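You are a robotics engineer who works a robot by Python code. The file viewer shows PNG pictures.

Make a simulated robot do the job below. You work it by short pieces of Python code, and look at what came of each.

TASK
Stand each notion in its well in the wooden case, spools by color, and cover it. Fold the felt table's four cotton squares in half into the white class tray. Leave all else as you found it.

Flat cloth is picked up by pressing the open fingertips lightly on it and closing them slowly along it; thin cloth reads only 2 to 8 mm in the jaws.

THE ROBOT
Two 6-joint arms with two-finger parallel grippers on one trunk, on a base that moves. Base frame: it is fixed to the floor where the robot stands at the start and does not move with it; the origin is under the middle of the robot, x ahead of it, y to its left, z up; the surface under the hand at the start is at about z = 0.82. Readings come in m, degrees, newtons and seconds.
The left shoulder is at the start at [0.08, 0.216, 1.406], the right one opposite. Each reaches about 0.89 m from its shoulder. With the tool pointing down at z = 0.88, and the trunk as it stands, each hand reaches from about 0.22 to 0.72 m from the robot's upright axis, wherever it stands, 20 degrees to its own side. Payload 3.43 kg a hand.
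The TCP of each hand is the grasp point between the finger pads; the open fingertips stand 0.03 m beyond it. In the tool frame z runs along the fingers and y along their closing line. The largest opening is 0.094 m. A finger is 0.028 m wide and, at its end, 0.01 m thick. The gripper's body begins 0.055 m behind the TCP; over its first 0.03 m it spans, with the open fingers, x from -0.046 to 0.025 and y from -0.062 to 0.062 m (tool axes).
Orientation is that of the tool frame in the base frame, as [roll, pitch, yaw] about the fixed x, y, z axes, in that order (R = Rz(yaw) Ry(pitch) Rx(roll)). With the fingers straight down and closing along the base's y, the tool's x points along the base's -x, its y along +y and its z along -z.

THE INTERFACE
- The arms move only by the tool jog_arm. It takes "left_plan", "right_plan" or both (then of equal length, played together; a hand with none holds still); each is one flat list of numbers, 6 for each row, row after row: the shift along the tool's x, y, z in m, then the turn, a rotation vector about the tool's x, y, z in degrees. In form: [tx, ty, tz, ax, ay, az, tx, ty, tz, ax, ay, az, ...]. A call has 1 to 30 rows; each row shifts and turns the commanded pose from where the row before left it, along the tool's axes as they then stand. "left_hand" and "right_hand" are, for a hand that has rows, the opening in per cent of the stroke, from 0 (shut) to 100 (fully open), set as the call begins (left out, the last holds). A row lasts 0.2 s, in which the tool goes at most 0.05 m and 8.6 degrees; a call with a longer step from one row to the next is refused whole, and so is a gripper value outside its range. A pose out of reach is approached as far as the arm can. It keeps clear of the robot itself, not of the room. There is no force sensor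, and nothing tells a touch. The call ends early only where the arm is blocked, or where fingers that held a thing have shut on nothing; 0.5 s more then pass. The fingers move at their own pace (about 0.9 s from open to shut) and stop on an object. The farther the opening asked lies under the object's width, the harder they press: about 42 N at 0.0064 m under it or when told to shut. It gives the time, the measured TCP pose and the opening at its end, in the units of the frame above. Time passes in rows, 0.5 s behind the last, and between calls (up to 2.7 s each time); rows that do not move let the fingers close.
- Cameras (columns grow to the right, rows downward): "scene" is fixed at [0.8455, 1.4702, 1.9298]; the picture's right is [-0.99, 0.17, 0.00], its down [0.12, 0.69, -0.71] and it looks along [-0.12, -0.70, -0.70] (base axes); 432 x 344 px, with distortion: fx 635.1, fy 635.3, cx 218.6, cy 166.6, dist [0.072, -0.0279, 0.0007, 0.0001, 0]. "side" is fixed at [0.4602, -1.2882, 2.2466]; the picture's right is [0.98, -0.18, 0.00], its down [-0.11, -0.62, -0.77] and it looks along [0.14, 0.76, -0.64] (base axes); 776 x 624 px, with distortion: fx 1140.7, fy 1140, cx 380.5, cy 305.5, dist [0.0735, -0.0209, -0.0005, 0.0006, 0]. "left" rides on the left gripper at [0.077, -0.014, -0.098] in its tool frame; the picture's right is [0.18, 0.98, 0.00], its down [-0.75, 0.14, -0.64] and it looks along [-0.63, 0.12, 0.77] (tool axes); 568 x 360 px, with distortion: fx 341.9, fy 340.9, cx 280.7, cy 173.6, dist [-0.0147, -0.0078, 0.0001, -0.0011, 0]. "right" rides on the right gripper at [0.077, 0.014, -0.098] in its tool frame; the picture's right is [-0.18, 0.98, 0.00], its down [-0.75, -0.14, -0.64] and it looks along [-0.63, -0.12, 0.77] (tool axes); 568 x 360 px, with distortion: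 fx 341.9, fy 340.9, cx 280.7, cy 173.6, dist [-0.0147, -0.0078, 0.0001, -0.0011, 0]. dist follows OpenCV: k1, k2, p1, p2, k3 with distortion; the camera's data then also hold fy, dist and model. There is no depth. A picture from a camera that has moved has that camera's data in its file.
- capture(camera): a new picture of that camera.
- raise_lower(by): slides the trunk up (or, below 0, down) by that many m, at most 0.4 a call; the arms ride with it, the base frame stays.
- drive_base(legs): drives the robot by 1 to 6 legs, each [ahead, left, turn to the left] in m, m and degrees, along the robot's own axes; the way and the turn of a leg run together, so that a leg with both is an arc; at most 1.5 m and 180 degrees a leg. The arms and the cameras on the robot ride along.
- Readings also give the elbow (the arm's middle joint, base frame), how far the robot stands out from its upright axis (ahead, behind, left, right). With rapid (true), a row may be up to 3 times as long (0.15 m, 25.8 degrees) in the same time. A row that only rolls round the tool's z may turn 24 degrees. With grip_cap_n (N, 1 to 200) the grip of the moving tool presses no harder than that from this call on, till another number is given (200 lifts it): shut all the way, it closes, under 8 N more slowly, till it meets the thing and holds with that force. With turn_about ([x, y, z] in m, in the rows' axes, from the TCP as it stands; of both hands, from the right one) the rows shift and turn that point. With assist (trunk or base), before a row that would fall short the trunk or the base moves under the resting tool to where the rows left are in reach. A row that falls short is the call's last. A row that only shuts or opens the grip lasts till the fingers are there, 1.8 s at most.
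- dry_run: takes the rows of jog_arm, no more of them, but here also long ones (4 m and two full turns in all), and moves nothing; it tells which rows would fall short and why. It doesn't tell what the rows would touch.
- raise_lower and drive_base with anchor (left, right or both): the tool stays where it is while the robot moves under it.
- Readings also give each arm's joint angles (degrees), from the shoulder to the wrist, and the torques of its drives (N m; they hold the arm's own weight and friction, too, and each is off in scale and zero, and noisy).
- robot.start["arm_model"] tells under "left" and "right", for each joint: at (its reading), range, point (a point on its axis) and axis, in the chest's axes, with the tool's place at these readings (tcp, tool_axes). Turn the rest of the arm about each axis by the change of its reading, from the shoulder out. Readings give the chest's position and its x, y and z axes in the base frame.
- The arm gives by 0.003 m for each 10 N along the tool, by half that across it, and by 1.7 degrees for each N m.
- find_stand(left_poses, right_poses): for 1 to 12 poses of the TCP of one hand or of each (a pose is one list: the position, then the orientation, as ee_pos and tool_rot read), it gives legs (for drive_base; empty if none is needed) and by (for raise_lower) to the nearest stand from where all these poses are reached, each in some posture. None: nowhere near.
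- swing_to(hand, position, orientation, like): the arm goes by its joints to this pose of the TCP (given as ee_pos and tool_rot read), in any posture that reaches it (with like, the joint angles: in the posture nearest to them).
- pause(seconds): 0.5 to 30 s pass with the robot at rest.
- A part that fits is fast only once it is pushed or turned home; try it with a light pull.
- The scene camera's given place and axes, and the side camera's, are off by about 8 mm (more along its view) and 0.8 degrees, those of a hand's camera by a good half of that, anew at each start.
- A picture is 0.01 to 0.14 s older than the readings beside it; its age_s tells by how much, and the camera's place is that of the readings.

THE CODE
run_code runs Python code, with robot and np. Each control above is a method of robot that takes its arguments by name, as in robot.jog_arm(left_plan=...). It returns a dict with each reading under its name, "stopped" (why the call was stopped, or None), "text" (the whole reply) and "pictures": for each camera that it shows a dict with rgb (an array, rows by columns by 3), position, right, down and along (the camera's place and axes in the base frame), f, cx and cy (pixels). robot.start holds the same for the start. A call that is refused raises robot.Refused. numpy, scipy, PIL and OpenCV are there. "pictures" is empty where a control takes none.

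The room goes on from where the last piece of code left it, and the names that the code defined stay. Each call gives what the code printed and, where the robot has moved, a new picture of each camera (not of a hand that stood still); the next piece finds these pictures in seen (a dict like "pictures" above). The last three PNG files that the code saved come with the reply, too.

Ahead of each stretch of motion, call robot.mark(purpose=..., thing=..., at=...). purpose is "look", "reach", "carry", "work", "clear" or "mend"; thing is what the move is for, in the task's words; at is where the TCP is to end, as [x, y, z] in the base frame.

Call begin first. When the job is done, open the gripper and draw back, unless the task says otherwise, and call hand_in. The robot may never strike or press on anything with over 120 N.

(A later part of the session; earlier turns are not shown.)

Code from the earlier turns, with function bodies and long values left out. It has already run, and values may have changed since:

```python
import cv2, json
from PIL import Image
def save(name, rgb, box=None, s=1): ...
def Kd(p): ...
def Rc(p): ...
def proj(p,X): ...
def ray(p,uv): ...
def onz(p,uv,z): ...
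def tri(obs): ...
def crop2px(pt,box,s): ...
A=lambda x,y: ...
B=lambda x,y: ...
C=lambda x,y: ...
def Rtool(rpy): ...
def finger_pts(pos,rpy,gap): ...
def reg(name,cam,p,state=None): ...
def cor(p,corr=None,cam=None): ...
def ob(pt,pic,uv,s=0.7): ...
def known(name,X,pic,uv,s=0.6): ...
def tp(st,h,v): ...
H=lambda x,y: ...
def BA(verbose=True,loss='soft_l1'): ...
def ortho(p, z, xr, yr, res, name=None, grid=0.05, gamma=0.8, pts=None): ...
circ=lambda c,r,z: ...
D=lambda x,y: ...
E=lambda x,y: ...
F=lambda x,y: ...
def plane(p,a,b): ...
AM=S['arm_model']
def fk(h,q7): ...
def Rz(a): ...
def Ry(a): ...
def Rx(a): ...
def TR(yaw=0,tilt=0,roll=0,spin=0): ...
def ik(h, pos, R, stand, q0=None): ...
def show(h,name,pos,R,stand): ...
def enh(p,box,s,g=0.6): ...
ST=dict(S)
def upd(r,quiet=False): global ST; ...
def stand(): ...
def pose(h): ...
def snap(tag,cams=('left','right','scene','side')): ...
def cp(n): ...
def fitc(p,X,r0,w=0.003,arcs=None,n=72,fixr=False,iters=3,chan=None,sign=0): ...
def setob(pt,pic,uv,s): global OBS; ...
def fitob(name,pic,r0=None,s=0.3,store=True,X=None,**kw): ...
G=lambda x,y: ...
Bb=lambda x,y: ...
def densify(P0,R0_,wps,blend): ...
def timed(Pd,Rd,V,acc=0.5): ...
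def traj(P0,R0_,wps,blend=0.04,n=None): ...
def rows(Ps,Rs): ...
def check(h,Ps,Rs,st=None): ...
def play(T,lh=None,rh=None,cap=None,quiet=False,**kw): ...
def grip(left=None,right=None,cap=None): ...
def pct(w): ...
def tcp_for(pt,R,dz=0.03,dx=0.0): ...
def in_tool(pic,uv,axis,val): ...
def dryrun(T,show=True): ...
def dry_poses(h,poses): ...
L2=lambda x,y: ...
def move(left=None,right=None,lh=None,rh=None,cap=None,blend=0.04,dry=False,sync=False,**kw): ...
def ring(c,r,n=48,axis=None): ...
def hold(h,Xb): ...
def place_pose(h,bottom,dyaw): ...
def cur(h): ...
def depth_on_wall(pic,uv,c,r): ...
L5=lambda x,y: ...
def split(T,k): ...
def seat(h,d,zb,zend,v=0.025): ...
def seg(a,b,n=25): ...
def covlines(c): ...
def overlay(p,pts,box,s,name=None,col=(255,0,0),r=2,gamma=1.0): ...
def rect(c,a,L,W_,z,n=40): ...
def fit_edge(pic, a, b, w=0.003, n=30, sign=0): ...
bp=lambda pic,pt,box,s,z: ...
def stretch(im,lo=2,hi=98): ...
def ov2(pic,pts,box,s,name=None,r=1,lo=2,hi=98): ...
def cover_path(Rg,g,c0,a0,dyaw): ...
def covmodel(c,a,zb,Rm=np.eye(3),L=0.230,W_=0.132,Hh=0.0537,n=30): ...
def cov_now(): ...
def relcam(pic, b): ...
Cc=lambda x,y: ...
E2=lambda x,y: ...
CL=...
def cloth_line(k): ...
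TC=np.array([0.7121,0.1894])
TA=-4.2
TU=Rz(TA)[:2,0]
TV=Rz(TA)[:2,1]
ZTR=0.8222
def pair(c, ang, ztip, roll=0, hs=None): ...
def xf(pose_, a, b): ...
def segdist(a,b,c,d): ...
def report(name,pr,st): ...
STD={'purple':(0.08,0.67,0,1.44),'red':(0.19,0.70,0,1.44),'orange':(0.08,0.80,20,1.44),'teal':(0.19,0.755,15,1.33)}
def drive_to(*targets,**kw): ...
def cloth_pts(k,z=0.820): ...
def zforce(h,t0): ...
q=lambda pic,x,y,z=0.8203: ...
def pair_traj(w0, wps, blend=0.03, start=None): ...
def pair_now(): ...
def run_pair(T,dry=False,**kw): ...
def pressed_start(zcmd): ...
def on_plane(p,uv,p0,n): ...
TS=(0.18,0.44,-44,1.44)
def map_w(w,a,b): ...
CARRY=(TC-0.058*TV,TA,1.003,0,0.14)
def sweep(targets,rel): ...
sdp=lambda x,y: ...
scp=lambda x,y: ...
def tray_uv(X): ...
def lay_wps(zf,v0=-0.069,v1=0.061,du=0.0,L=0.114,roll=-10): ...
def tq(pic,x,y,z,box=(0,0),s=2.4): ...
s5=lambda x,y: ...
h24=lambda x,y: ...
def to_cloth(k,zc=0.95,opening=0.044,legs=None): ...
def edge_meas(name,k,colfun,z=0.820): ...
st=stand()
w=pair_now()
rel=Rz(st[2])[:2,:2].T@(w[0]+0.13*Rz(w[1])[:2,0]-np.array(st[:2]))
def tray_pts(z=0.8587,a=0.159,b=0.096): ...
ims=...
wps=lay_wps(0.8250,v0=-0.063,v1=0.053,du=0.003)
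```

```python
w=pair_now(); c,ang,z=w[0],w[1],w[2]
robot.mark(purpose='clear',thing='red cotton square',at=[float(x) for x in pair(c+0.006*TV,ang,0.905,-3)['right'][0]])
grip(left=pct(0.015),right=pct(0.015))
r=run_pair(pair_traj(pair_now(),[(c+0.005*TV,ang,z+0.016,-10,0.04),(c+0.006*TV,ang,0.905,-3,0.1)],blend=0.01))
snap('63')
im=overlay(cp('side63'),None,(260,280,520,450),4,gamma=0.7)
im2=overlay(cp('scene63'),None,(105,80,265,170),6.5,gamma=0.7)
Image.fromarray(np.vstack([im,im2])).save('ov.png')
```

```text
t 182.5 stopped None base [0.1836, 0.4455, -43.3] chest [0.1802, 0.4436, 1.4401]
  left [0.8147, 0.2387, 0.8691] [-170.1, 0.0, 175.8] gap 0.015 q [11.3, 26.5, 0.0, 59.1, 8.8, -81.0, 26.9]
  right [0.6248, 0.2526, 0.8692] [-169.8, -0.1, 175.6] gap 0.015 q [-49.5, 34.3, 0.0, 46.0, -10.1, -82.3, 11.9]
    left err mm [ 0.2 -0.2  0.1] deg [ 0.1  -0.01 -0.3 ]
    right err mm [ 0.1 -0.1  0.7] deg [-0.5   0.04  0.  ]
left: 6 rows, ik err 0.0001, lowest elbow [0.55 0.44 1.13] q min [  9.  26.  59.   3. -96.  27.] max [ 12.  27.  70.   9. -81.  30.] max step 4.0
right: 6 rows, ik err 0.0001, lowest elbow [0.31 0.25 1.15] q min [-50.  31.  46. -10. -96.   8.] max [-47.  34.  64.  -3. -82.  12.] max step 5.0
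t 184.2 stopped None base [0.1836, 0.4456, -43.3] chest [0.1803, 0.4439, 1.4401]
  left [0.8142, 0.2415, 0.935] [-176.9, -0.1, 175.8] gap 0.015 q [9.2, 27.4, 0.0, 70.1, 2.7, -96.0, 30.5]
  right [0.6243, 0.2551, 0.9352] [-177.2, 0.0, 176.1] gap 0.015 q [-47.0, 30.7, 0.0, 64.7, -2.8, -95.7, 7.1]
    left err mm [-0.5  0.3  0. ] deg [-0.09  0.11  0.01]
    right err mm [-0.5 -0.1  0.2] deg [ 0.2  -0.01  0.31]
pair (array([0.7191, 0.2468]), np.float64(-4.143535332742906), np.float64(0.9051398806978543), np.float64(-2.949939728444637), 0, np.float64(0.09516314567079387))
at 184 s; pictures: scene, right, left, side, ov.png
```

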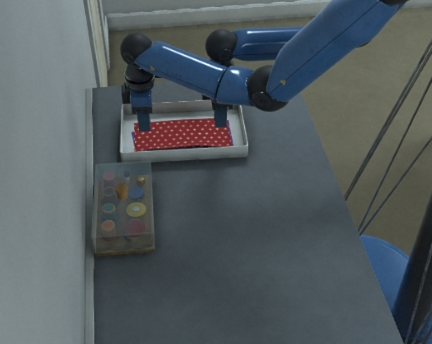

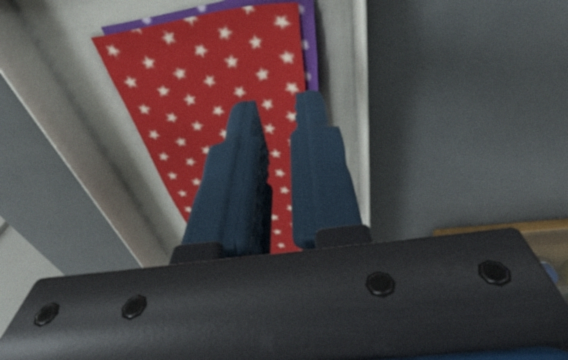

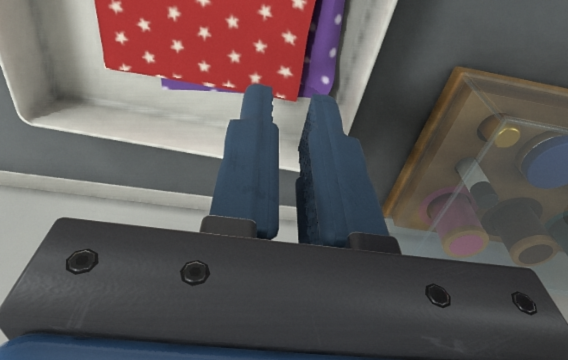

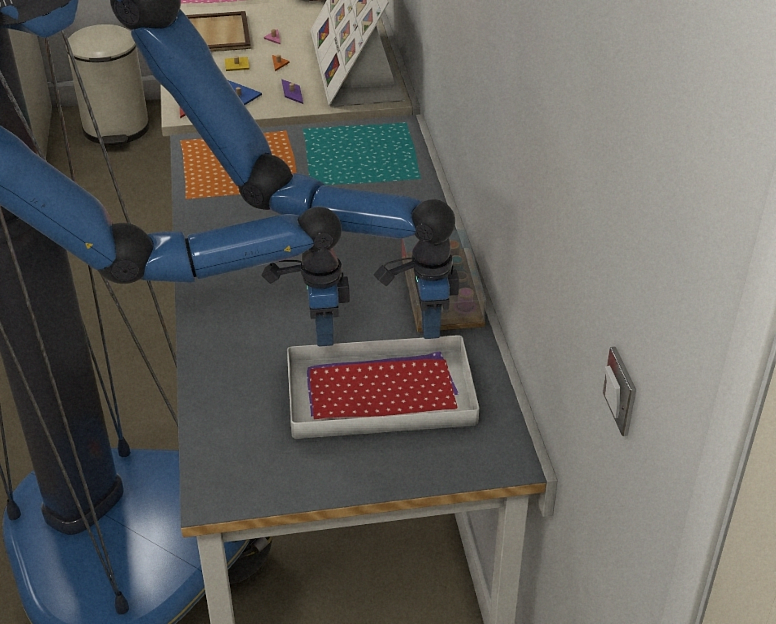

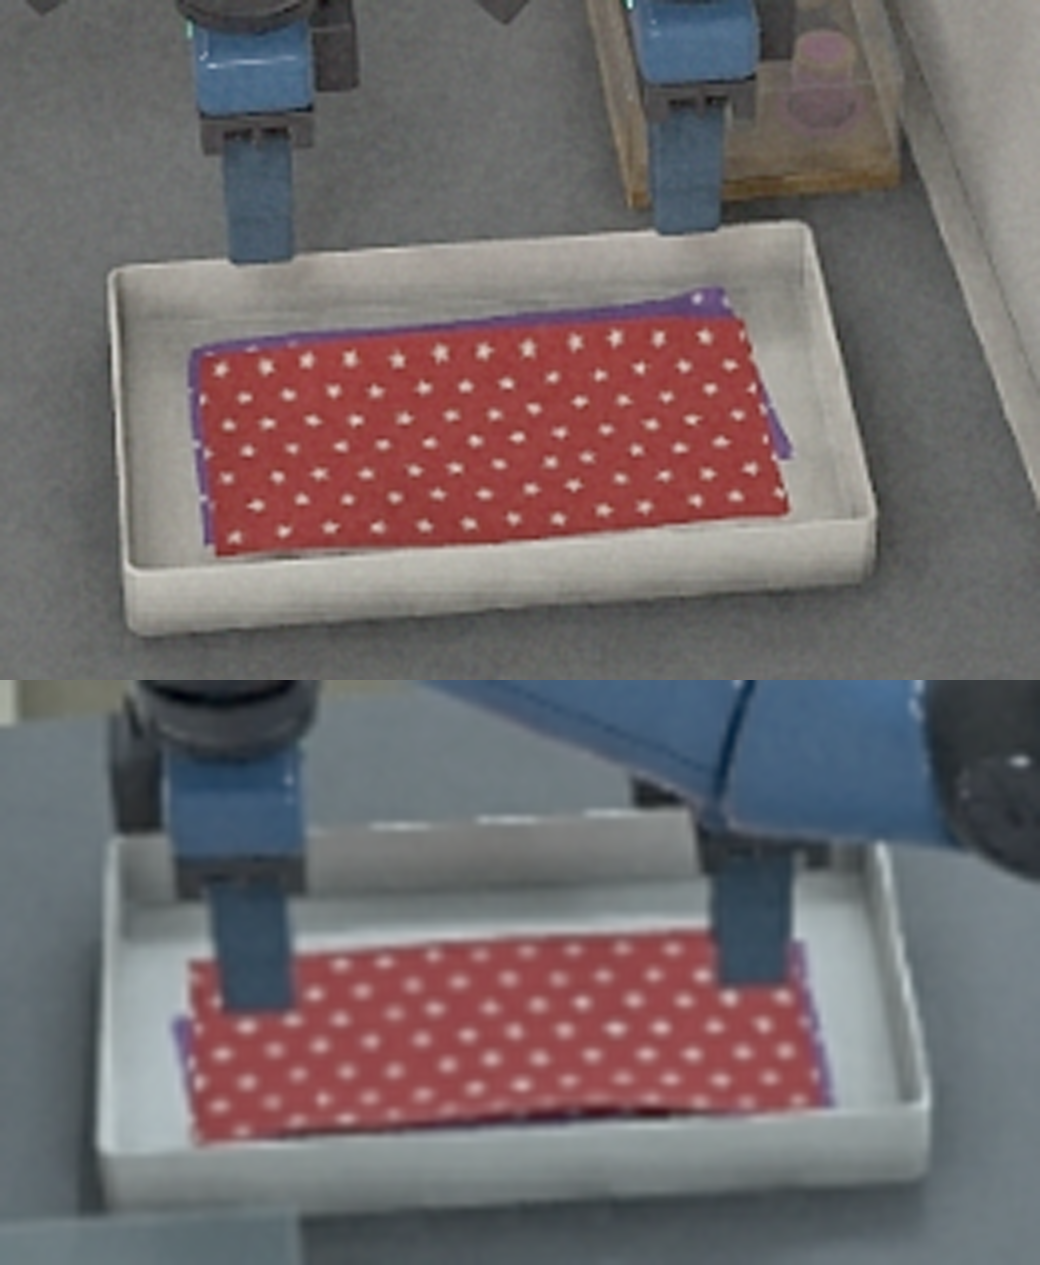

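```python
im=overlay(cp('side63'),None,(150,0,440,150),3.5,gamma=0.8)
im2=overlay(cp('left60'),None,(300,60,568,300),3.5,gamma=0.8)
W=max(im.shape[1],im2.shape[1]); pad=lambda i:np.pad(i,((0,0),(0,W-i.shape[1]),(0,0)))
Image.fromarray(np.vstack([pad(im),pad(im2)])).save('ov.png')
st=stand(); c,a=cloth_line('orange'); tgt=STD['orange']
rel=Rz(tgt[2])[:2,:2].T@(c+0.097*Rz(a)[:2,0]-np.array(tgt[:2]))
print(np.round(sweep([tgt[:3]],rel),3))
print(np.round(sweep([(0.14,0.62,-12),tgt[:3]],rel),3))
```

```text
[[  0.192   0.508 -32.951   0.699   0.341]
 [  0.193   0.572 -22.361   0.721   0.502]
 [  0.181   0.636 -11.771   0.714   0.664]
 [  0.158   0.697  -1.18    0.676   0.822]
 [  0.124   0.752   9.41    0.61    0.97 ]
 [  0.08    0.8    20.      0.518   1.104]]
[[  0.18    0.474 -38.284   0.67    0.261]
 [  0.178   0.505 -33.028   0.684   0.337]
 [  0.172   0.535 -27.771   0.692   0.414]
 [  0.164   0.564 -22.514   0.693   0.492]
 [  0.153   0.593 -17.257   0.686   0.569]
 [  0.14    0.62  -12.      0.673   0.646]
 [  0.137   0.652  -6.667   0.665   0.727]
 [  0.131   0.683  -1.333   0.65    0.807]
 [  0.123   0.714   4.      0.628   0.886]
 [  0.111   0.744   9.333   0.598   0.962]
 [  0.097   0.773  14.667   0.562   1.035]
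 [  0.08    0.8    20.      0.518   1.104]]
at 184 s; pictures: ov.png
```

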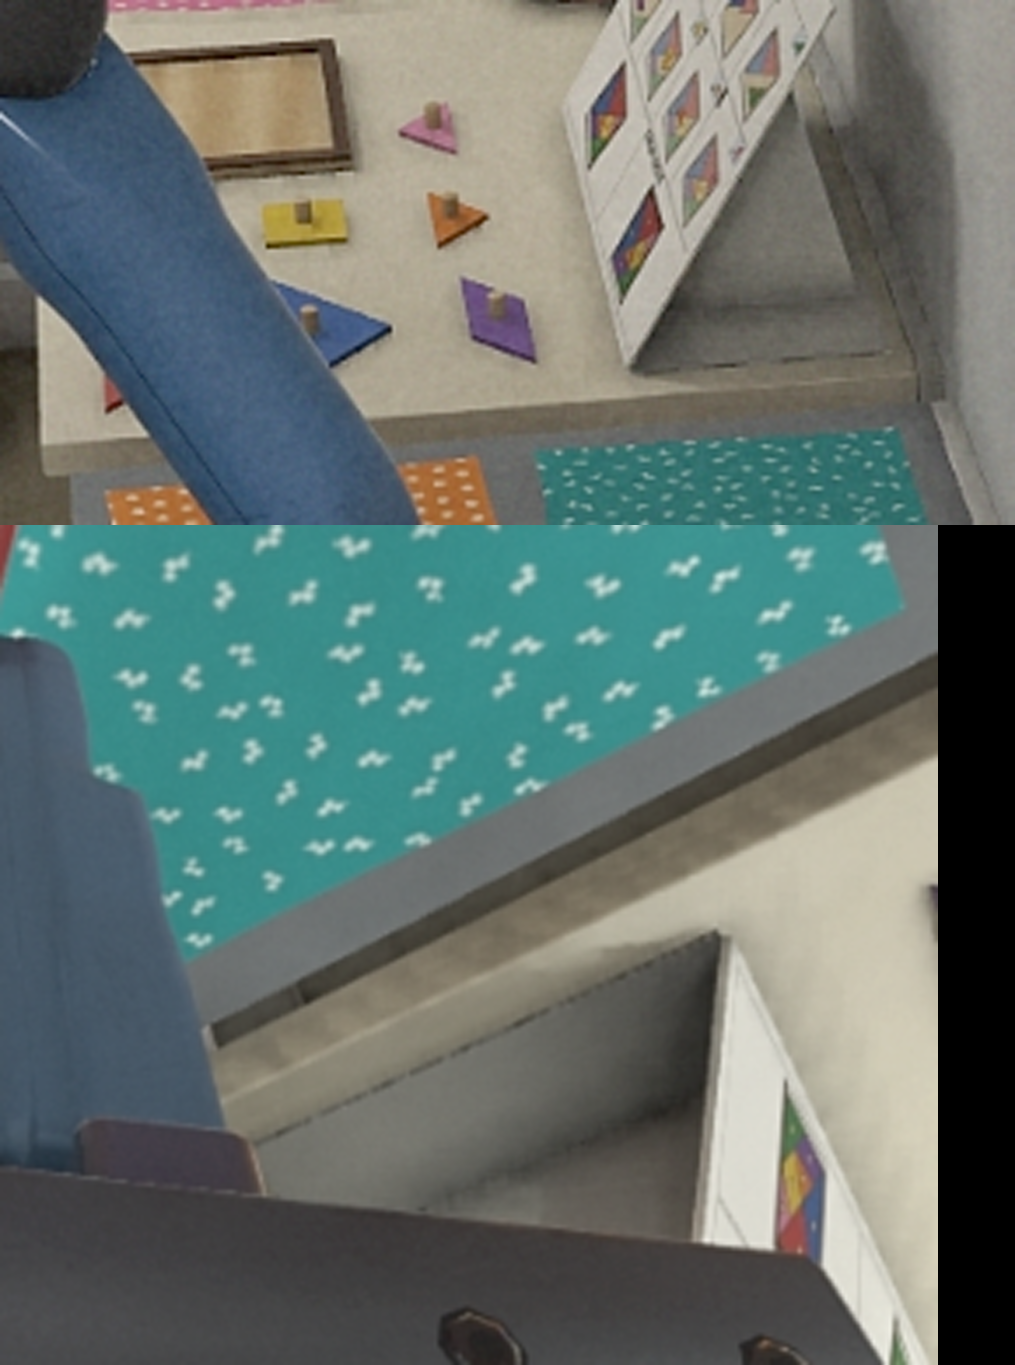

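```python
pS=cp('side63'); pL=cp('left60')
s2=lambda x,y:(150+(x+0.5)/3.5-0.5,(y+0.5)/3.5-0.5)
l2=lambda x,y:(300+(x+0.5)/3.5-0.5,60+(y-525+0.5)/3.5-0.5)
X,e=tri([(pS,s2(633,368)),(pL,l2(722,932))]); print('card foot',X.round(3),e)
zc=X[2]
for uv in (s2(42,446),s2(915,369),s2(400,417)): print('top edge side',onz(pS,uv,zc).round(3))
for uv in (l2(938,745),l2(225,1110)): print('top edge left',onz(pL,uv,zc).round(3))
# card top corner, taken to lie in the plane y=foot y
v=ray(pS,s2(835,15))[0]; o=np.array(pS['position']); print('card top',(o+v*(X[1]-o[1])/v[1]).round(3))
for k in ('orange','teal'):
    c,a=cloth_line(k)
    for zt in (0.818,0.95):
        pr=pair(c,a,zt); report(k+str(zt),pr,STD[k])
        q,e,el,wr,sh=ik('left',*pr['left'],STD[k]); print('   left elbow',el.round(2),'wrist',wr.round(2),'tcp',pr['left'][0].round(3))
    st=list(STD[k]); st[3]=1.44; wc=map_w(CARRY,TS,st); pr=pair(*wc[:4]); q,e,el,wr,sh=ik('left',*pr['left'],st); print('  carry left elbow',el.round(2),'wrist',wr.round(2),'tcp',pr['left'][0].round(3),wc)
```

```text
card foot [0.766 1.214 0.833] [0.0005, 0.0005]
top edge side [0.352 1.178 0.833]
top edge side [0.963 1.176 0.833]
top edge side [0.597 1.175 0.833]
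top edge left [0.692 1.18  0.833]
top edge left [0.941 1.185 0.833]
card top [0.912 1.214 1.084]
orange0.818  L [-10.  15.  74.   0. -88.  81.] 0.000  R [-24.   9.  82.   0. -91. -46.] 0.000  axis gap 0.191
   left elbow [0.21 1.05 1.1 ] wrist [0.52 1.1  1.05] tcp [0.518 1.104 0.848]
orange0.95   L [ -10.   16.   96.    0. -112.   81.] 0.000  R [ -24.   11.  103.    0. -114.  -46.] 0.000  axis gap 0.191
   left elbow [0.21 1.05 1.1 ] wrist [0.52 1.1  1.18] tcp [0.518 1.104 0.98 ]
  carry left elbow [0.34 1.12 1.2 ] wrist [0.64 1.22 1.24] tcp [0.637 1.223 1.033] (array([0.5886, 1.1392]), 59.8, 1.0029999999999997, 0, 0.14)
teal0.818    L [ -4.  49.  35.   0. -84.  76.] 0.000  R [-20.  41.  51.   0. -92. -51.] 0.000  axis gap 0.188
   left elbow [0.5  1.04 1.12] wrist [0.81 1.1  1.05] tcp [0.811 1.099 0.848]
teal0.95     L [  -4.   49.   59.    0. -108.   76.] 0.000  R [ -20.   44.   69.    0. -113.  -51.] 0.000  axis gap 0.188
   left elbow [0.5  1.04 1.12] wrist [0.81 1.1  1.19] tcp [0.811 1.099 0.98 ]
  carry left elbow [0.47 1.05 1.2 ] wrist [0.78 1.13 1.24] tcp [0.782 1.128 1.033] (array([0.7263, 1.0486]), 54.8, 1.0029999999999997, 0, 0.14)
at 184 s; pictures: none, as the robot has not moved
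```

```python
c,a=to_cloth('orange',zc=0.935,legs=[(0.14,0.62,-12)])
pr=pair(c,a,0.875)
r=move(left=[pr['left']],right=[pr['right']],sync=True)
print(pair_now())
T0={h:np.array(ST[h+'_joint torques']) for h in ('left','right')}
snap('64')
ims=[overlay(cp(h+'64'),cloth_pts('orange'),(0,0,568,360),1.5,r=1,col=(0,0,255)) for h in ('left','right')]
Image.fromarray(np.vstack(ims)).save('ov.png')
def edge_sum(name,k,colfun,z=0.820,span=0.012):
    p=cp(name); c=CL[k]; im=p['rgb'].astype(np.float32)
    for i in range(4):
        a_,b_=c[i],c[(i+1)%4]; d=(b_-a_)/np.linalg.norm(b_-a_); n=np.array([d[1],-d[0]])
        if n@(a_-c.mean(0))<0: n=-n
        res=[]
        for s in np.linspace(0.04,0.96,47):
            m=a_+s*(b_-a_); ts=np.linspace(-span,span,97)
            P=np.array([np.r_[m+t*n,z] for t in ts]); cc=(P-p['position'])@Rc(p).T
            if (cc[:,2]<0.02).any() or (np.hypot(cc[:,0],cc[:,1])>1.2*cc[:,2]).any(): continue
            uv=np.array(proj(p,P))
            if uv[:,0].min()<1 or uv[:,0].max()>566 or uv[:,1].min()<1 or uv[:,1].max()>358: continue
            v=cv2.remap(im,uv[:,0].astype(np.float32)[None],uv[:,1].astype(np.float32)[None],cv2.INTER_LINEAR)[0]
            f=colfun(v); hi=np.median(f[:12]); lo=np.median(f[-12:])
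            if hi-lo<20: continue
            res.append((s,1000*ts[np.where(f>(hi+lo)/2)[0].max()]))
        if res:
            res=np.array(res); print(name,'edge',i,n.round(2),'s %.2f-%.2f'%(res[0,0],res[-1,0]),'n',len(res),'off mm p50 %.1f p80 %.1f'%tuple(np.percentile(res[:,1],[50,80])))
for h in('left','right'): edge_sum(h+'64','orange',lambda v:v[:,0]-v[:,2])
```

```text
(array([0.5614, 0.1429]), np.float64(26.95061301795296), 0.9349999999999998, 0, 0.2, 0.097)
left: 9 rows, ik err 0.0001, lowest elbow [0.46 0.44 1.1 ] q min [ -10.   15.   70.    0. -109.   30.] max [  9.  27.  94.   3. -96.  81.] max step 9.0
right: 9 rows, ik err 0.0001, lowest elbow [0.18 0.2  1.09] q min [ -47.   10.   65.   -3. -111.  -46.] max [-24.  31. 101.   0. -96.   7.] max step 10.0
t 186.5 stopped None base [0.1836, 0.4456, -43.3] chest [0.1803, 0.4434, 1.4401]
  left [0.6481, 0.1861, 0.9641] [-179.9, 0.4, -152.9] gap 0.0439 q [-10.6, 15.2, 0.0, 93.9, -0.4, -108.9, 81.1]
  right [0.4745, 0.0991, 0.9639] [179.9, 0.3, -153.2] gap 0.0439 q [-24.3, 9.6, 0.0, 101.5, 0.3, -111.0, -45.9]
    left err mm [ 0.2 -0.8 -0.9] deg [ 0.09 -0.4   0.15]
    right err mm [-0.5  0.2 -1.1] deg [ 0.22 -0.22 -0.15]
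pair (array([0.5615, 0.1427]), np.float64(26.58731653052346), np.float64(0.9340006168474391), np.float64(0.0023480665792051806), 0, np.float64(0.0971166578507682))
legs [[-0.119, 0.139, 31.541], [-0.048, 0.186, 32.0]]
t 190.5 stopped None base [0.0775, 0.8023, 20.5] chest [0.0785, 0.8014, 1.4402]
  left [0.5148, 1.1092, 0.9645] [-179.8, 0.4, -88.9] gap 0.0439 q [-10.6, 15.2, 0.0, 93.9, -0.4, -109.0, 81.0]
  right [0.5168, 0.9158, 0.9644] [-179.9, 0.2, -89.1] gap 0.0439 q [-24.5, 9.6, 0.0, 101.5, 0.1, -111.0, -45.8]
stand [ 0.078  0.801 20.573  1.44 ] [0.57, 0.39, 0.36, 0.36]
left: 4 rows, ik err 0.0000, lowest elbow [0.2  1.05 1.1 ] q min [ -11.   15.   84.   -0. -109.   81.] max [-11.  15.  94.   0. -99.  81.] max step 4.0
right: 4 rows, ik err 0.0000, lowest elbow [0.29 0.69 1.09] q min [ -24.    8.   93.    0. -111.  -46.] max [ -24.   10.  102.    0. -101.  -46.] max step 4.0
t 191.7 stopped None base [0.0776, 0.8022, 20.5] chest [0.0795, 0.8003, 1.4402]
  left [0.5188, 1.1027, 0.9048] [179.9, -0.1, -89.4] gap 0.0439 q [-11.2, 14.5, 0.0, 84.1, 0.1, -98.7, 81.2]
  right [0.5205, 0.9085, 0.9048] [179.9, 0.1, -89.7] gap 0.0439 q [-23.6, 7.8, 0.0, 93.1, 0.1, -100.9, -46.2]
    left err mm [ 0.3 -1.4 -0.2] deg [-0.1   0.1   0.11]
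    right err mm [ 0.4 -1.6 -0.2] deg [ 0.1   0.1  -0.19]
(array([0.5196, 1.0056]), np.float64(90.50157441839723), np.float64(0.8748000913851331), np.float64(0.09973797064850883), 0, np.float64(0.09705122367192773))
left64 edge 1 [1.   0.01] s 0.84-0.96 n 7 off mm p50 2.0 p80 2.5
left64 edge 2 [-0.  1.] s 0.04-0.96 n 40 off mm p50 -2.3 p80 -1.7
left64 edge 3 [-1.   -0.01] s 0.04-0.32 n 15 off mm p50 -4.2 p80 -2.7
right64 edge 0 [ 0.01 -1.  ] s 0.60-0.96 n 19 off mm p50 0.3 p80 2.0
right64 edge 1 [1.   0.01] s 0.04-0.42 n 20 off mm p50 2.5 p80 3.9
right64 edge 3 [-1.   -0.01] s 0.26-0.92 n 34 off mm p50 -4.0 p80 -3.8
at 192 s; pictures: scene, right, left, side, ov.png
```

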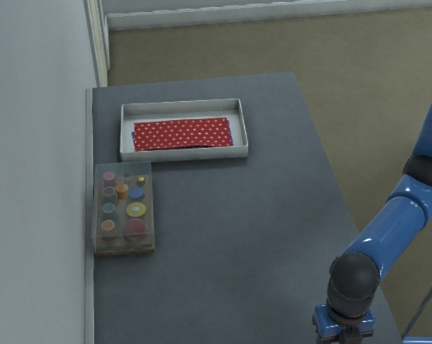

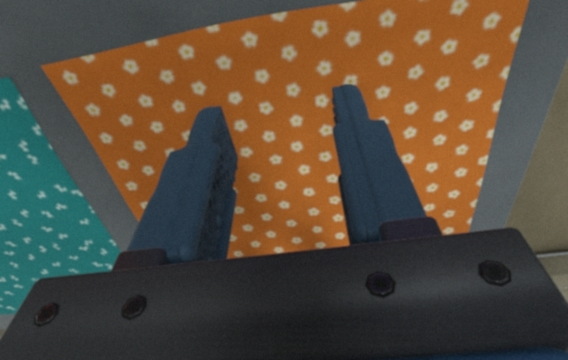

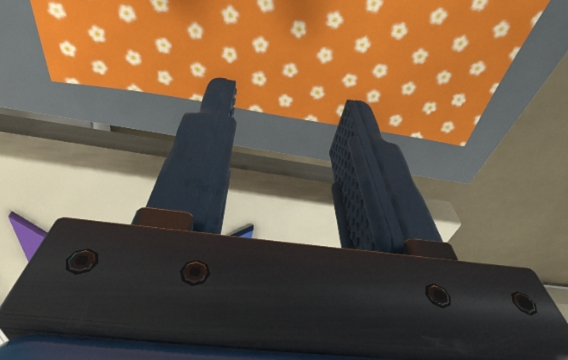

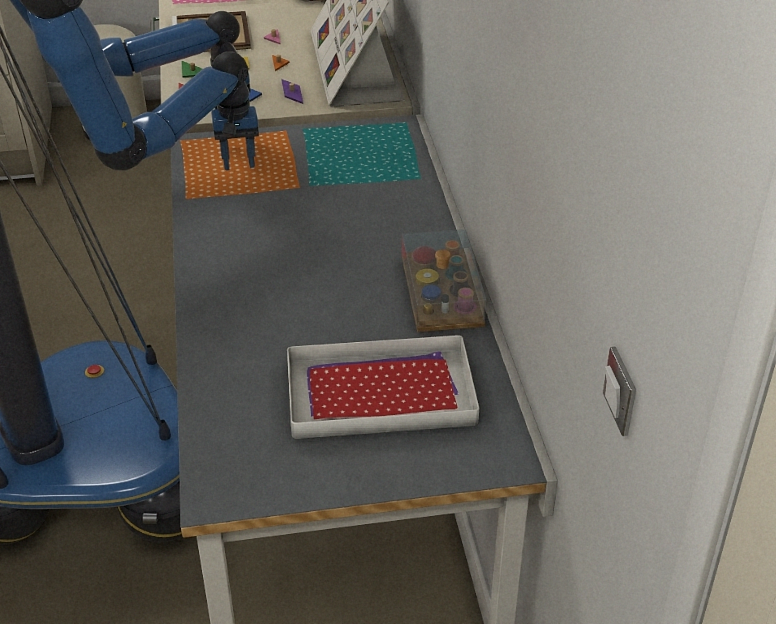

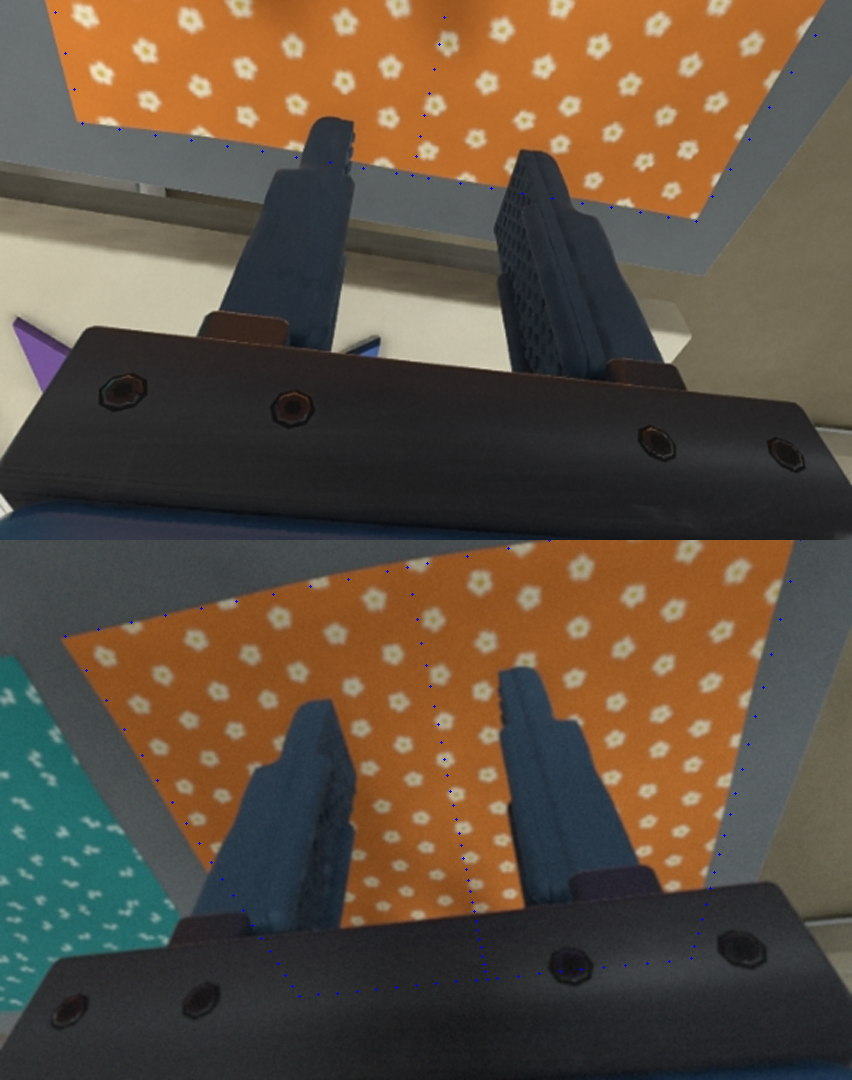

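```python
CL['orange']=CL['orange']+np.array([0.003,-0.0015])
c,a=cloth_line('orange')
pa=pair(c,a,0.826); pb=pair(c,a,0.8176)
r=move(left=[(*pa['left'],0.08),(*pb['left'],0.015)],right=[(*pa['right'],0.08),(*pb['right'],0.015)],sync=True,blend=0.002)
print(pair_now())
for h in T0: print(h,zforce(h,T0[h]))
```

```text
left: 7 rows, ik err 0.0000, lowest elbow [0.2  1.05 1.1 ] q min [-11.  15.  72.   0. -99.  81.] max [-11.  16.  84.   0. -88.  81.] max step 3.0
right: 7 rows, ik err 0.0000, lowest elbow [0.29 0.69 1.09] q min [ -24.    8.   82.    0. -101.  -47.] max [-23.   8.  93.   0. -90. -46.] max step 3.0
t 193.3 stopped None base [0.0776, 0.8021, 20.4] chest [0.0781, 0.7994, 1.4404]
  left [0.5222, 1.1031, 0.8505] [180.0, 0.0, -89.4] gap 0.0439 q [-11.1, 15.8, 0.0, 72.4, 0.0, -88.3, 81.2]
  right [0.5238, 0.9091, 0.851] [180.0, 0.1, -89.7] gap 0.0439 q [-23.3, 8.5, 0.0, 82.4, 0.1, -90.8, -46.5]
    left err mm [0.7 0.5 2.9] deg [-0.    0.    0.11]
    right err mm [0.7 0.5 3.4] deg [ 0.1   0.   -0.19]
(array([0.523 , 1.0061]), np.float64(90.47257837435694), np.float64(0.8207500228463007), np.float64(-0.00015060285301174948), 0, np.float64(0.09697744140553695))
left (4.233533136568417, array([-1.61, -1.76,  0.18]))
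right (5.037639377112199, array([-2.  , -1.68,  0.39]))
at 193 s; pictures: scene, right, left, side
```

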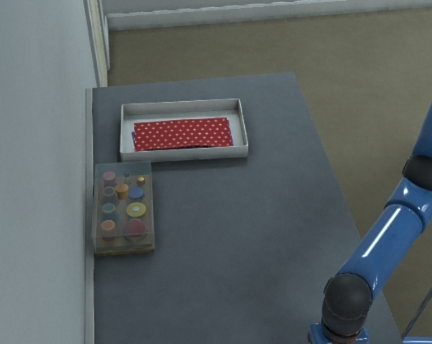

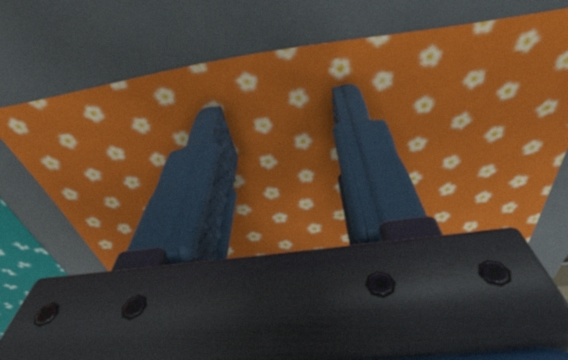

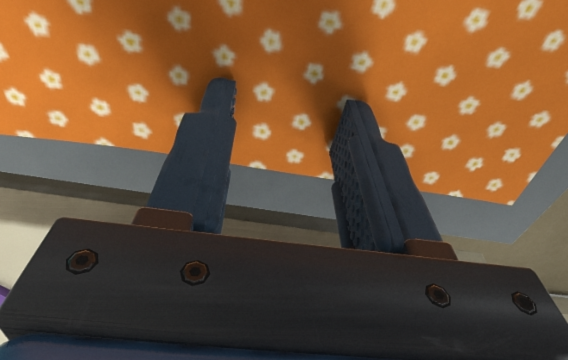

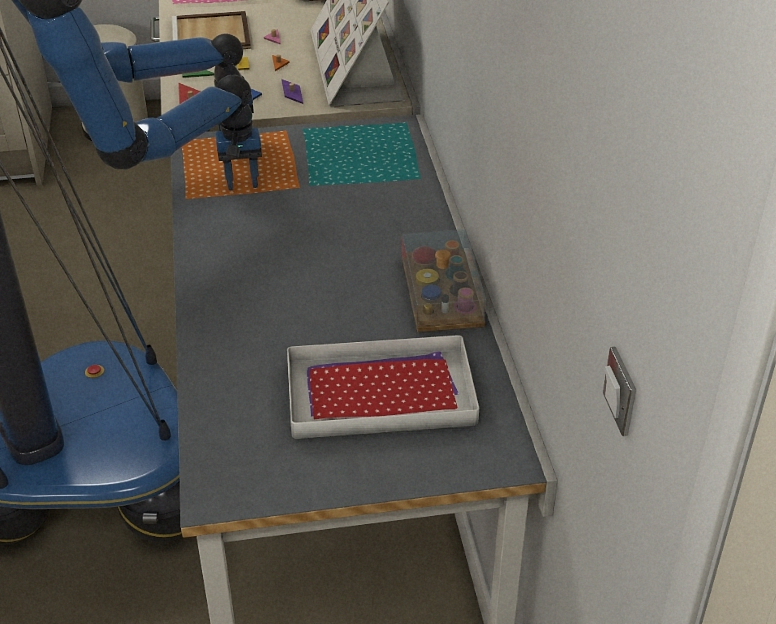

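```python
robot.mark(purpose='work',thing='orange cotton square',at=[float(x) for x in pose('right')[0]])
lp=[0.]*48; rp=[0.]*48; lp[2]=0.0006; rp[2]=0.0002
r=upd(robot.jog_arm(left_plan=lp,right_plan=rp,left_hand=0,right_hand=0,grip_cap_n=25))
print(pair_now())
snap('65')
for h in('left','right'): edge_sum(h+'65','orange',lambda v:v[:,0]-v[:,2],span=0.028)
```

```text
t 197.1 stopped None base [0.0776, 0.8022, 20.5] chest [0.0775, 0.7995, 1.4402]
  left [0.5213, 1.1026, 0.8505] [-179.9, 0.1, -89.8] gap 0.0018 q [-11.3, 15.6, 0.0, 72.7, -0.1, -88.3, 80.9]
  right [0.5227, 0.9095, 0.851] [-179.8, 0.0, -89.2] gap 0.0018 q [-23.5, 8.4, 0.0, 82.5, -0.1, -90.9, -46.8]
(array([0.5221, 1.0061]), np.float64(90.43086695221282), np.float64(0.8207501370776997), np.float64(-0.15019910100956033), 0, np.float64(0.09657859453519486))
left65 edge 2 [-0.  1.] s 0.08-0.94 n 37 off mm p50 -1.7 p80 -0.6
left65 edge 3 [-1.   -0.01] s 0.04-0.04 n 1 off mm p50 -14.0 p80 -14.0
right65 edge 0 [ 0.01 -1.  ] s 0.72-0.84 n 7 off mm p50 -1.2 p80 -1.2
right65 edge 1 [1.   0.01] s 0.22-0.46 n 13 off mm p50 -14.6 p80 -13.4
at 197 s; pictures: scene, right, left, side
```

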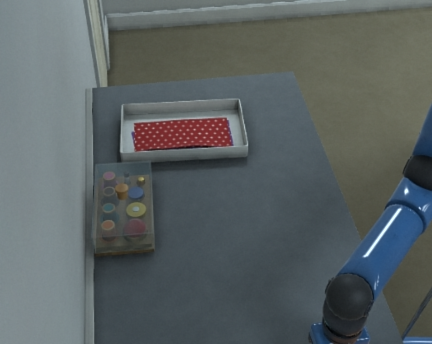

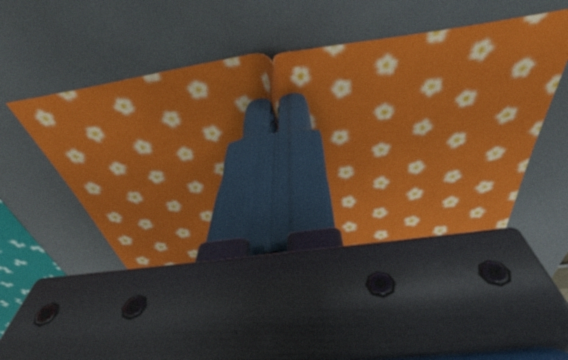

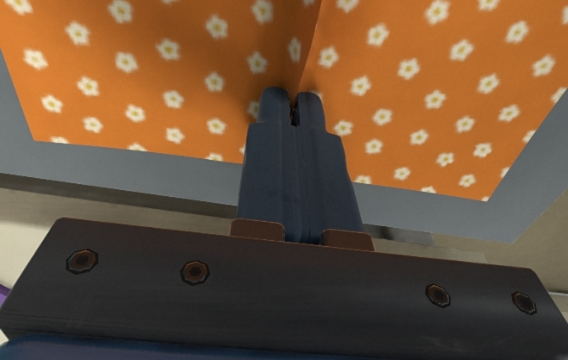

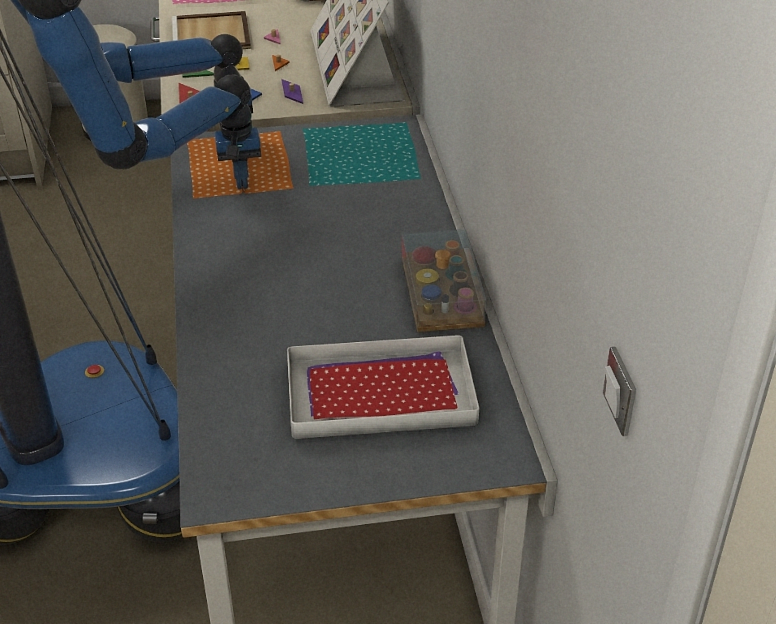

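```python
w0=pair_now(); w0=(w0[0],w0[1],0.8172,0,0,w0[5]); c,ang,hs=w0[0],w0[1],w0[5]
wc=(np.array([0.625,1.04]),72,1.003,0,0.13,hs-0.0005)
wps=[(c,ang,0.84,0,0.04),(c+np.array([0.002,0.0]),ang,0.945,0,0.08),wc]
T=pair_traj(w0,wps,start=pressed_start(0.8472),blend=0.015)
run_pair(T,dry=True)
st=stand()
rel=Rz(st[2])[:2,:2].T@(wc[0]+0.13*Rz(wc[1])[:2,0]-np.array(st[:2]))
print(np.round(sweep([(0.11,0.60,-15),TS[:3]],rel),3))
print(map_w(wc,st,TS))
print(AM['left']['range'])
```

```text
left: 16 rows, ik err 0.0001, lowest elbow [0.21 1.05 1.1 ] q min [ -11.   15.   62.   -0. -110.   62.] max [-11.  42.  92.   0. -88.  81.] max step 7.0
right: 16 rows, ik err 0.0103, lowest elbow [0.29 0.69 1.09] q min [ -23.    8.   82.   -0. -115.  -47.] max [-21.  25. 101.   0. -90. -31.] max step 3.0
right hand would fall short: row 13, 15 (row 13: joint 5 at its end (1 is at the shoulder); short by 0.011 m and 2.0 degrees; the last pose is in reach with the trunk moved by 0.05 m; with assist the robot looks for a place from which the rows are in reach)
[[  0.091   0.768  14.628   0.714   1.07 ]
 [  0.102   0.736   8.702   0.752   0.971]
 [  0.109   0.702   2.777   0.78    0.87 ]
 [  0.113   0.668  -3.149   0.798   0.765]
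 [  0.113   0.634  -9.074   0.804   0.66 ]
 [  0.11    0.6   -15.      0.8     0.555]
 [  0.127   0.576 -19.833   0.811   0.473]
 [  0.142   0.551 -24.667   0.815   0.39 ]
 [  0.155   0.524 -29.5     0.812   0.308]
 [  0.166   0.497 -34.333   0.802   0.226]
 [  0.174   0.469 -39.167   0.785   0.145]
 [  0.18    0.44  -44.      0.761   0.066]]
(array([0.6324, 0.049 ]), np.float64(7.446637010130207), 1.0027999999999997, 0, 0.13, np.float64(0.09607859453519486))
[[-107.0, 107.0], [-66.0, 124.0], [0.0, 0.0], [2.0, 147.0], [-164.0, 164.0], [-115.0, 115.0], [-172.0, 172.0]]
at 197 s; pictures: scene, side
```

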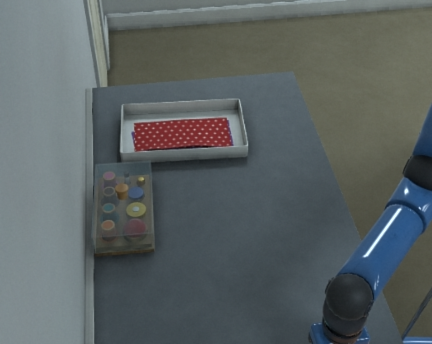

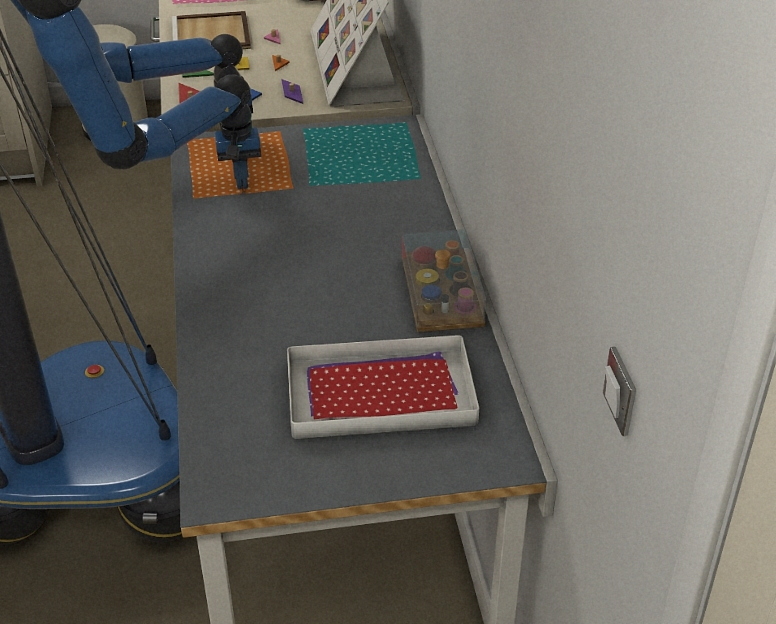

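```python
st=stand()
for cand in [((0.635,1.055),78,0.995),((0.63,1.06),76,0.995),((0.64,1.05),78,0.998),((0.625,1.07),74,0.995)]:
    wc=(np.array(cand[0]),cand[1],cand[2],0,0.13,hs-0.0005)
    wps=[(c,ang,0.84,0,0.04),(c+np.array([0.002,0.0]),ang,0.94,0,0.08),wc]
    T=pair_traj(w0,wps,start=pressed_start(0.8472),blend=0.015)
    print(cand); 
    for h in T: check(h,*T[h])
    wt=map_w(wc,st,TS); print('  at tray',wt[:3])
    for s in (0,0.33,0.66,1):
        cc=wt[0]+s*(TC-0.063*TV-wt[0]); report(' s%.2f'%s,pair(cc,wt[1]+s*(TA-wt[1]),wt[2]),TS)
```

```text
((0.635, 1.055), 78, 0.995)
left: 16 rows, ik err 0.0001, lowest elbow [0.21 1.05 1.1 ] q min [ -11.   15.   60.   -0. -109.   66.] max [ -9.  43.  91.   0. -88.  81.] max step 7.0
right: 16 rows, ik err 0.0001, lowest elbow [0.29 0.69 1.09] q min [ -23.    8.   82.   -0. -113.  -47.] max [-20.  29. 100.   0. -90. -37.] max step 3.0
  at tray (array([0.6503, 0.0464]), np.float64(13.446637010130207), 0.9948000000000001)
 s0.00       L [  -9.   43.   60.    0. -102.   66.] 0.000  R [ -20.   28.   85.    0. -113.  -37.] 0.000  axis gap 0.177
 s0.33       L [  -6.   43.   60.    0. -102.   58.] 0.000  R [ -25.   29.   84.    0. -113.  -27.] 0.000  axis gap 0.164
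 s0.66       L [  -4.   43.   60.    0. -102.   50.] 0.000  R [ -29.   30.   82.    0. -112.  -17.] 0.000  axis gap 0.148
 s1.00       L [  -1.   43.   59.    0. -102.   41.] 0.000  R [ -34.   32.   79.    0. -111.   -6.] 0.000  axis gap 0.127
((0.63, 1.06), 76, 0.995)
left: 16 rows, ik err 0.0001, lowest elbow [0.21 1.05 1.1 ] q min [ -11.   15.   60.   -0. -109.   64.] max [ -8.  42.  91.   0. -88.  81.] max step 7.0
right: 16 rows, ik err 0.0001, lowest elbow [0.29 0.69 1.09] q min [ -23.    8.   82.   -0. -114.  -47.] max [-21.  28. 100.   0. -90. -34.] max step 3.0
  at tray (array([0.6526, 0.053 ]), np.float64(11.446637010130207), 0.9948000000000001)
 s0.00       L [  -8.   42.   60.    0. -102.   64.] 0.000  R [ -21.   28.   85.    0. -113.  -34.] 0.000  axis gap 0.174
 s0.33       L [  -6.   42.   60.    0. -102.   56.] 0.000  R [ -26.   29.   84.    0. -113.  -25.] 0.000  axis gap 0.161
 s0.66       L [  -4.   43.   60.    0. -102.   49.] 0.000  R [ -30.   30.   82.    0. -112.  -16.] 0.000  axis gap 0.146
 s1.00       L [  -1.   43.   59.    0. -102.   41.] 0.000  R [ -34.   32.   79.    0. -111.   -6.] 0.000  axis gap 0.127
((0.64, 1.05), 78, 0.998)
left: 16 rows, ik err 0.0001, lowest elbow [0.21 1.05 1.1 ] q min [ -11.   15.   59.   -0. -109.   67.] max [ -9.  43.  91.   0. -88.  81.] max step 7.0
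right: 16 rows, ik err 0.0001, lowest elbow [0.29 0.69 1.09] q min [ -23.    8.   82.   -0. -114.  -47.] max [-20.  29. 100.   0. -90. -38.] max step 3.0
  at tray (array([0.6479, 0.0397]), np.float64(13.446637010130207), 0.9977999999999998)
 s0.00       L [  -9.   44.   58.    0. -102.   67.] 0.000  R [ -20.   29.   85.    0. -114.  -38.] 0.000  axis gap 0.178
 s0.33       L [  -7.   43.   59.    0. -102.   58.] 0.000  R [ -24.   29.   84.    0. -113.  -27.] 0.000  axis gap 0.165
 s0.66       L [  -4.   43.   59.    0. -102.   50.] 0.000  R [ -29.   30.   83.    0. -113.  -17.] 0.000  axis gap 0.148
 s1.00       L [  -1.   43.   60.    0. -103.   41.] 0.000  R [ -34.   32.   79.    0. -111.   -6.] 0.000  axis gap 0.127
((0.625, 1.07), 74, 0.995)
left: 16 rows, ik err 0.0001, lowest elbow [0.21 1.05 1.1 ] q min [ -11.   15.   60.   -0. -109.   61.] max [ -8.  42.  91.   0. -88.  81.] max step 7.0
right: 16 rows, ik err 0.0001, lowest elbow [0.29 0.69 1.09] q min [ -23.    8.   82.   -0. -113.  -47.] max [-23.  28. 100.   0. -90. -30.] max step 3.0
  at tray (array([0.6595, 0.0618]), np.float64(9.446637010130207), 0.9948000000000001)
 s0.00       L [  -7.   43.   60.    0. -102.   61.] 0.000  R [ -23.   28.   85.    0. -113.  -31.] 0.000  axis gap 0.169
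 s0.33       L [  -5.   43.   60.    0. -102.   54.] 0.000  R [ -27.   29.   84.    0. -113.  -22.] 0.000  axis gap 0.158
 s0.66       L [  -3.   43.   60.    0. -102.   48.] 0.000  R [ -30.   30.   82.    0. -112.  -14.] 0.000  axis gap 0.143
 s1.00       L [  -1.   43.   59.    0. -102.   41.] 0.000  R [ -34.   32.   79.    0. -111.   -6.] 0.000  axis gap 0.127
at 197 s; pictures: none, as the robot has not moved
```

```python
wc=(np.array([0.633,1.06]),76,0.995,0,0.12,hs-0.0005)
robot.mark(purpose='carry',thing='orange cotton square',at=[float(x) for x in pair(TC-0.063*TV,TA,0.985)['right'][0]])
wps=[(c,ang,0.84,0,0.04),(c+np.array([0.002,0.0]),ang,0.945,0,0.08),wc]
r=run_pair(pair_traj(w0,wps,start=pressed_start(0.8472),blend=0.012))
snap('66')
st=stand(); w=pair_now()
rel=Rz(st[2])[:2,:2].T@(w[0]+0.13*Rz(w[1])[:2,0]-np.array(st[:2]))
print(np.round(sweep([(0.075,0.60,-18),TS[:3]],rel),3))
```

```text
left: 17 rows, ik err 0.0001, lowest elbow [0.21 1.05 1.1 ] q min [ -11.   15.   59.   -0. -110.   64.] max [ -8.  43.  92.   0. -88.  81.] max step 7.0
right: 17 rows, ik err 0.0001, lowest elbow [0.29 0.69 1.09] q min [ -23.    8.   82.   -0. -114.  -47.] max [-21.  29. 101.   0. -90. -34.] max step 3.0
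t 201.0 stopped None base [0.0776, 0.8021, 20.5] chest [0.0797, 0.8, 1.4401]
  left [0.6571, 1.1544, 1.0247] [179.8, 0.1, -103.7] gap 0.0018 q [-8.5, 42.8, 0.0, 59.2, -0.2, -102.2, 64.2]
  right [0.6114, 0.9665, 1.0253] [-179.9, 0.1, -104.0] gap 0.0018 q [-21.2, 28.3, 0.0, 85.1, 0.0, -113.2, -34.3]
    left err mm [ 0.9  1.2 -0.3] deg [0.14 0.17 0.3 ]
    right err mm [ 1.6 -0.3  0.3] deg [ 0.07 -0.12 -0.  ]
pair (array([0.6342, 1.0605]), np.float64(76.37687092203296), np.float64(0.9950001599238611), np.float64(0.04960510502055247), 0, np.float64(0.09668948099503913))
[[  0.088   0.767  14.123   0.713   1.086]
 [  0.093   0.734   7.699   0.75    0.981]
 [  0.094   0.7     1.274   0.774   0.872]
 [  0.092   0.666  -5.151   0.787   0.761]
 [  0.085   0.632 -11.575   0.786   0.649]
 [  0.075   0.6   -18.      0.774   0.538]
 [  0.097   0.577 -22.333   0.789   0.462]
 [  0.118   0.552 -26.667   0.799   0.386]
 [  0.137   0.526 -31.      0.803   0.308]
 [  0.153   0.498 -35.333   0.802   0.231]
 [  0.168   0.47  -39.667   0.794   0.154]
 [  0.18    0.44  -44.      0.781   0.078]]
at 201 s; pictures: scene, right, left, side
```

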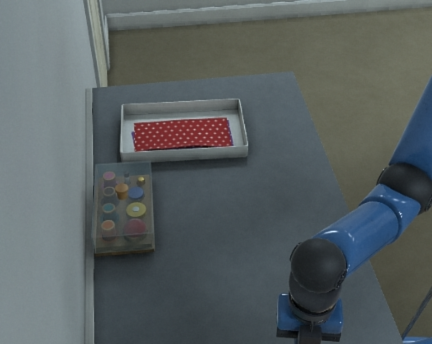

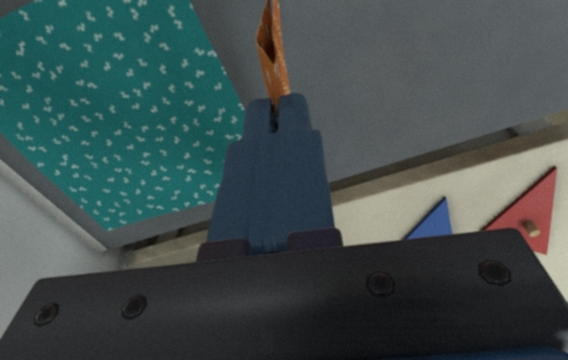

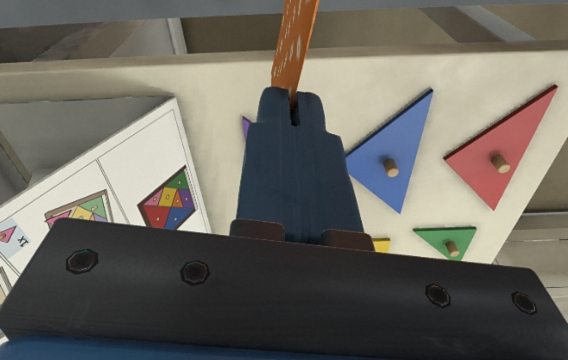

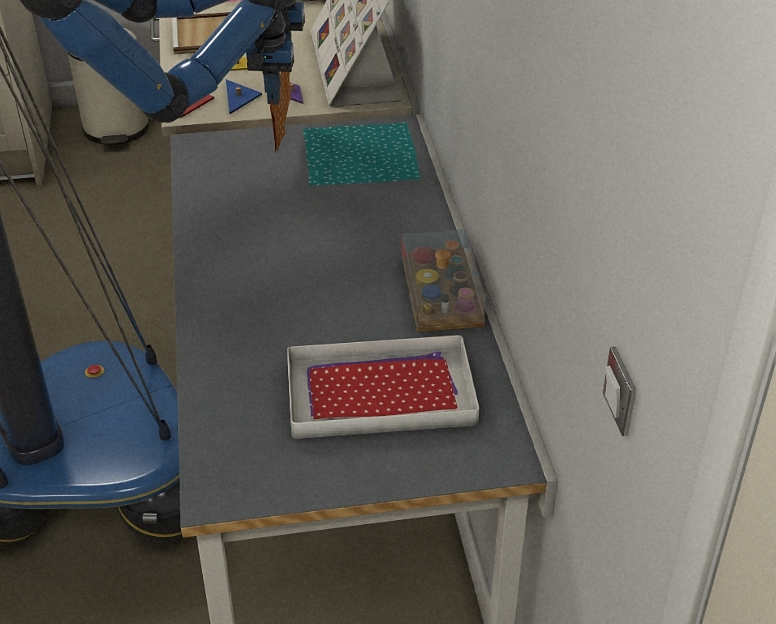

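```python
r=drive_to((0.075,0.60,-18),TS[:3])
print(pair_now())
r=run_pair(pair_traj(pair_now(),[(TC+0.003*TU-0.060*TV,TA,0.988,0,0.12)]))
snap('67')
ims=[overlay(cp(h+'67'),np.vstack([tray_pts(),tray_pts(ZTR)]),(100,0,568,260),2,r=1,col=(255,0,0)) for h in ('left','right')]
Image.fromarray(np.vstack(ims)).save('ov.png')
im=overlay(cp('side67'),None,(260,260,520,450),4,'ov2.png',gamma=0.7)
```

```text
legs [[-0.009, -0.204, -38.548], [0.174, -0.084, -26.0]]
t 206.0 stopped None base [0.1843, 0.4391, -44.1] chest [0.1803, 0.4386, 1.4401]
  left [0.7471, 0.0684, 1.0245] [179.7, 0.0, -168.3] gap 0.0018 q [-8.5, 42.9, 0.0, 59.2, -0.1, -102.3, 64.3]
  right [0.5579, 0.0297, 1.0245] [179.8, -0.3, -169.1] gap 0.0018 q [-21.2, 28.5, 0.0, 84.7, -0.1, -113.5, -33.9]
stand [  0.18    0.439 -44.125   1.44 ] [0.72, 0.39, 0.37, 0.32]
(array([0.6524, 0.0492]), np.float64(11.575118167227796), np.float64(0.9945005026164576), np.float64(0.25176180649593205), 0, np.float64(0.09663644185974528))
left: 6 rows, ik err 0.0001, lowest elbow [0.58 0.34 1.2 ] q min [  -8.   42.   59.   -0. -102.   41.] max [  -1.   43.   59.    0. -101.   64.] max step 5.0
right: 6 rows, ik err 0.0000, lowest elbow [0.28 0.15 1.14] q min [ -34.   28.   77.   -0. -113.  -34.] max [ -21.   32.   85.    0. -109.   -6.] max step 7.0
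t 207.8 stopped None base [0.1842, 0.4391, -44.1] chest [0.1804, 0.4398, 1.4401]
  left [0.807, 0.1231, 1.0181] [180.0, -0.1, 175.7] gap 0.0018 q [-0.6, 42.5, 0.0, 58.7, 0.1, -101.3, 40.4]
  right [0.6147, 0.1374, 1.018] [-179.6, -0.1, 176.0] gap 0.0018 q [-34.4, 32.0, 0.0, 77.4, -0.4, -109.5, -5.9]
    left err mm [-0.1  0.8  0.1] deg [ 0.01  0.1  -0.1 ]
    right err mm [0.4 1.  0. ] deg [-0.39  0.13  0.2 ]
pair (array([0.7108, 0.1301]), np.float64(-4.190545604397628), np.float64(0.9880504112314636), np.float64(-0.20006995983042902), 0, np.float64(0.09641508788831595))
at 208 s; pictures: scene, right, left, side, ov.png, ov2.png
```

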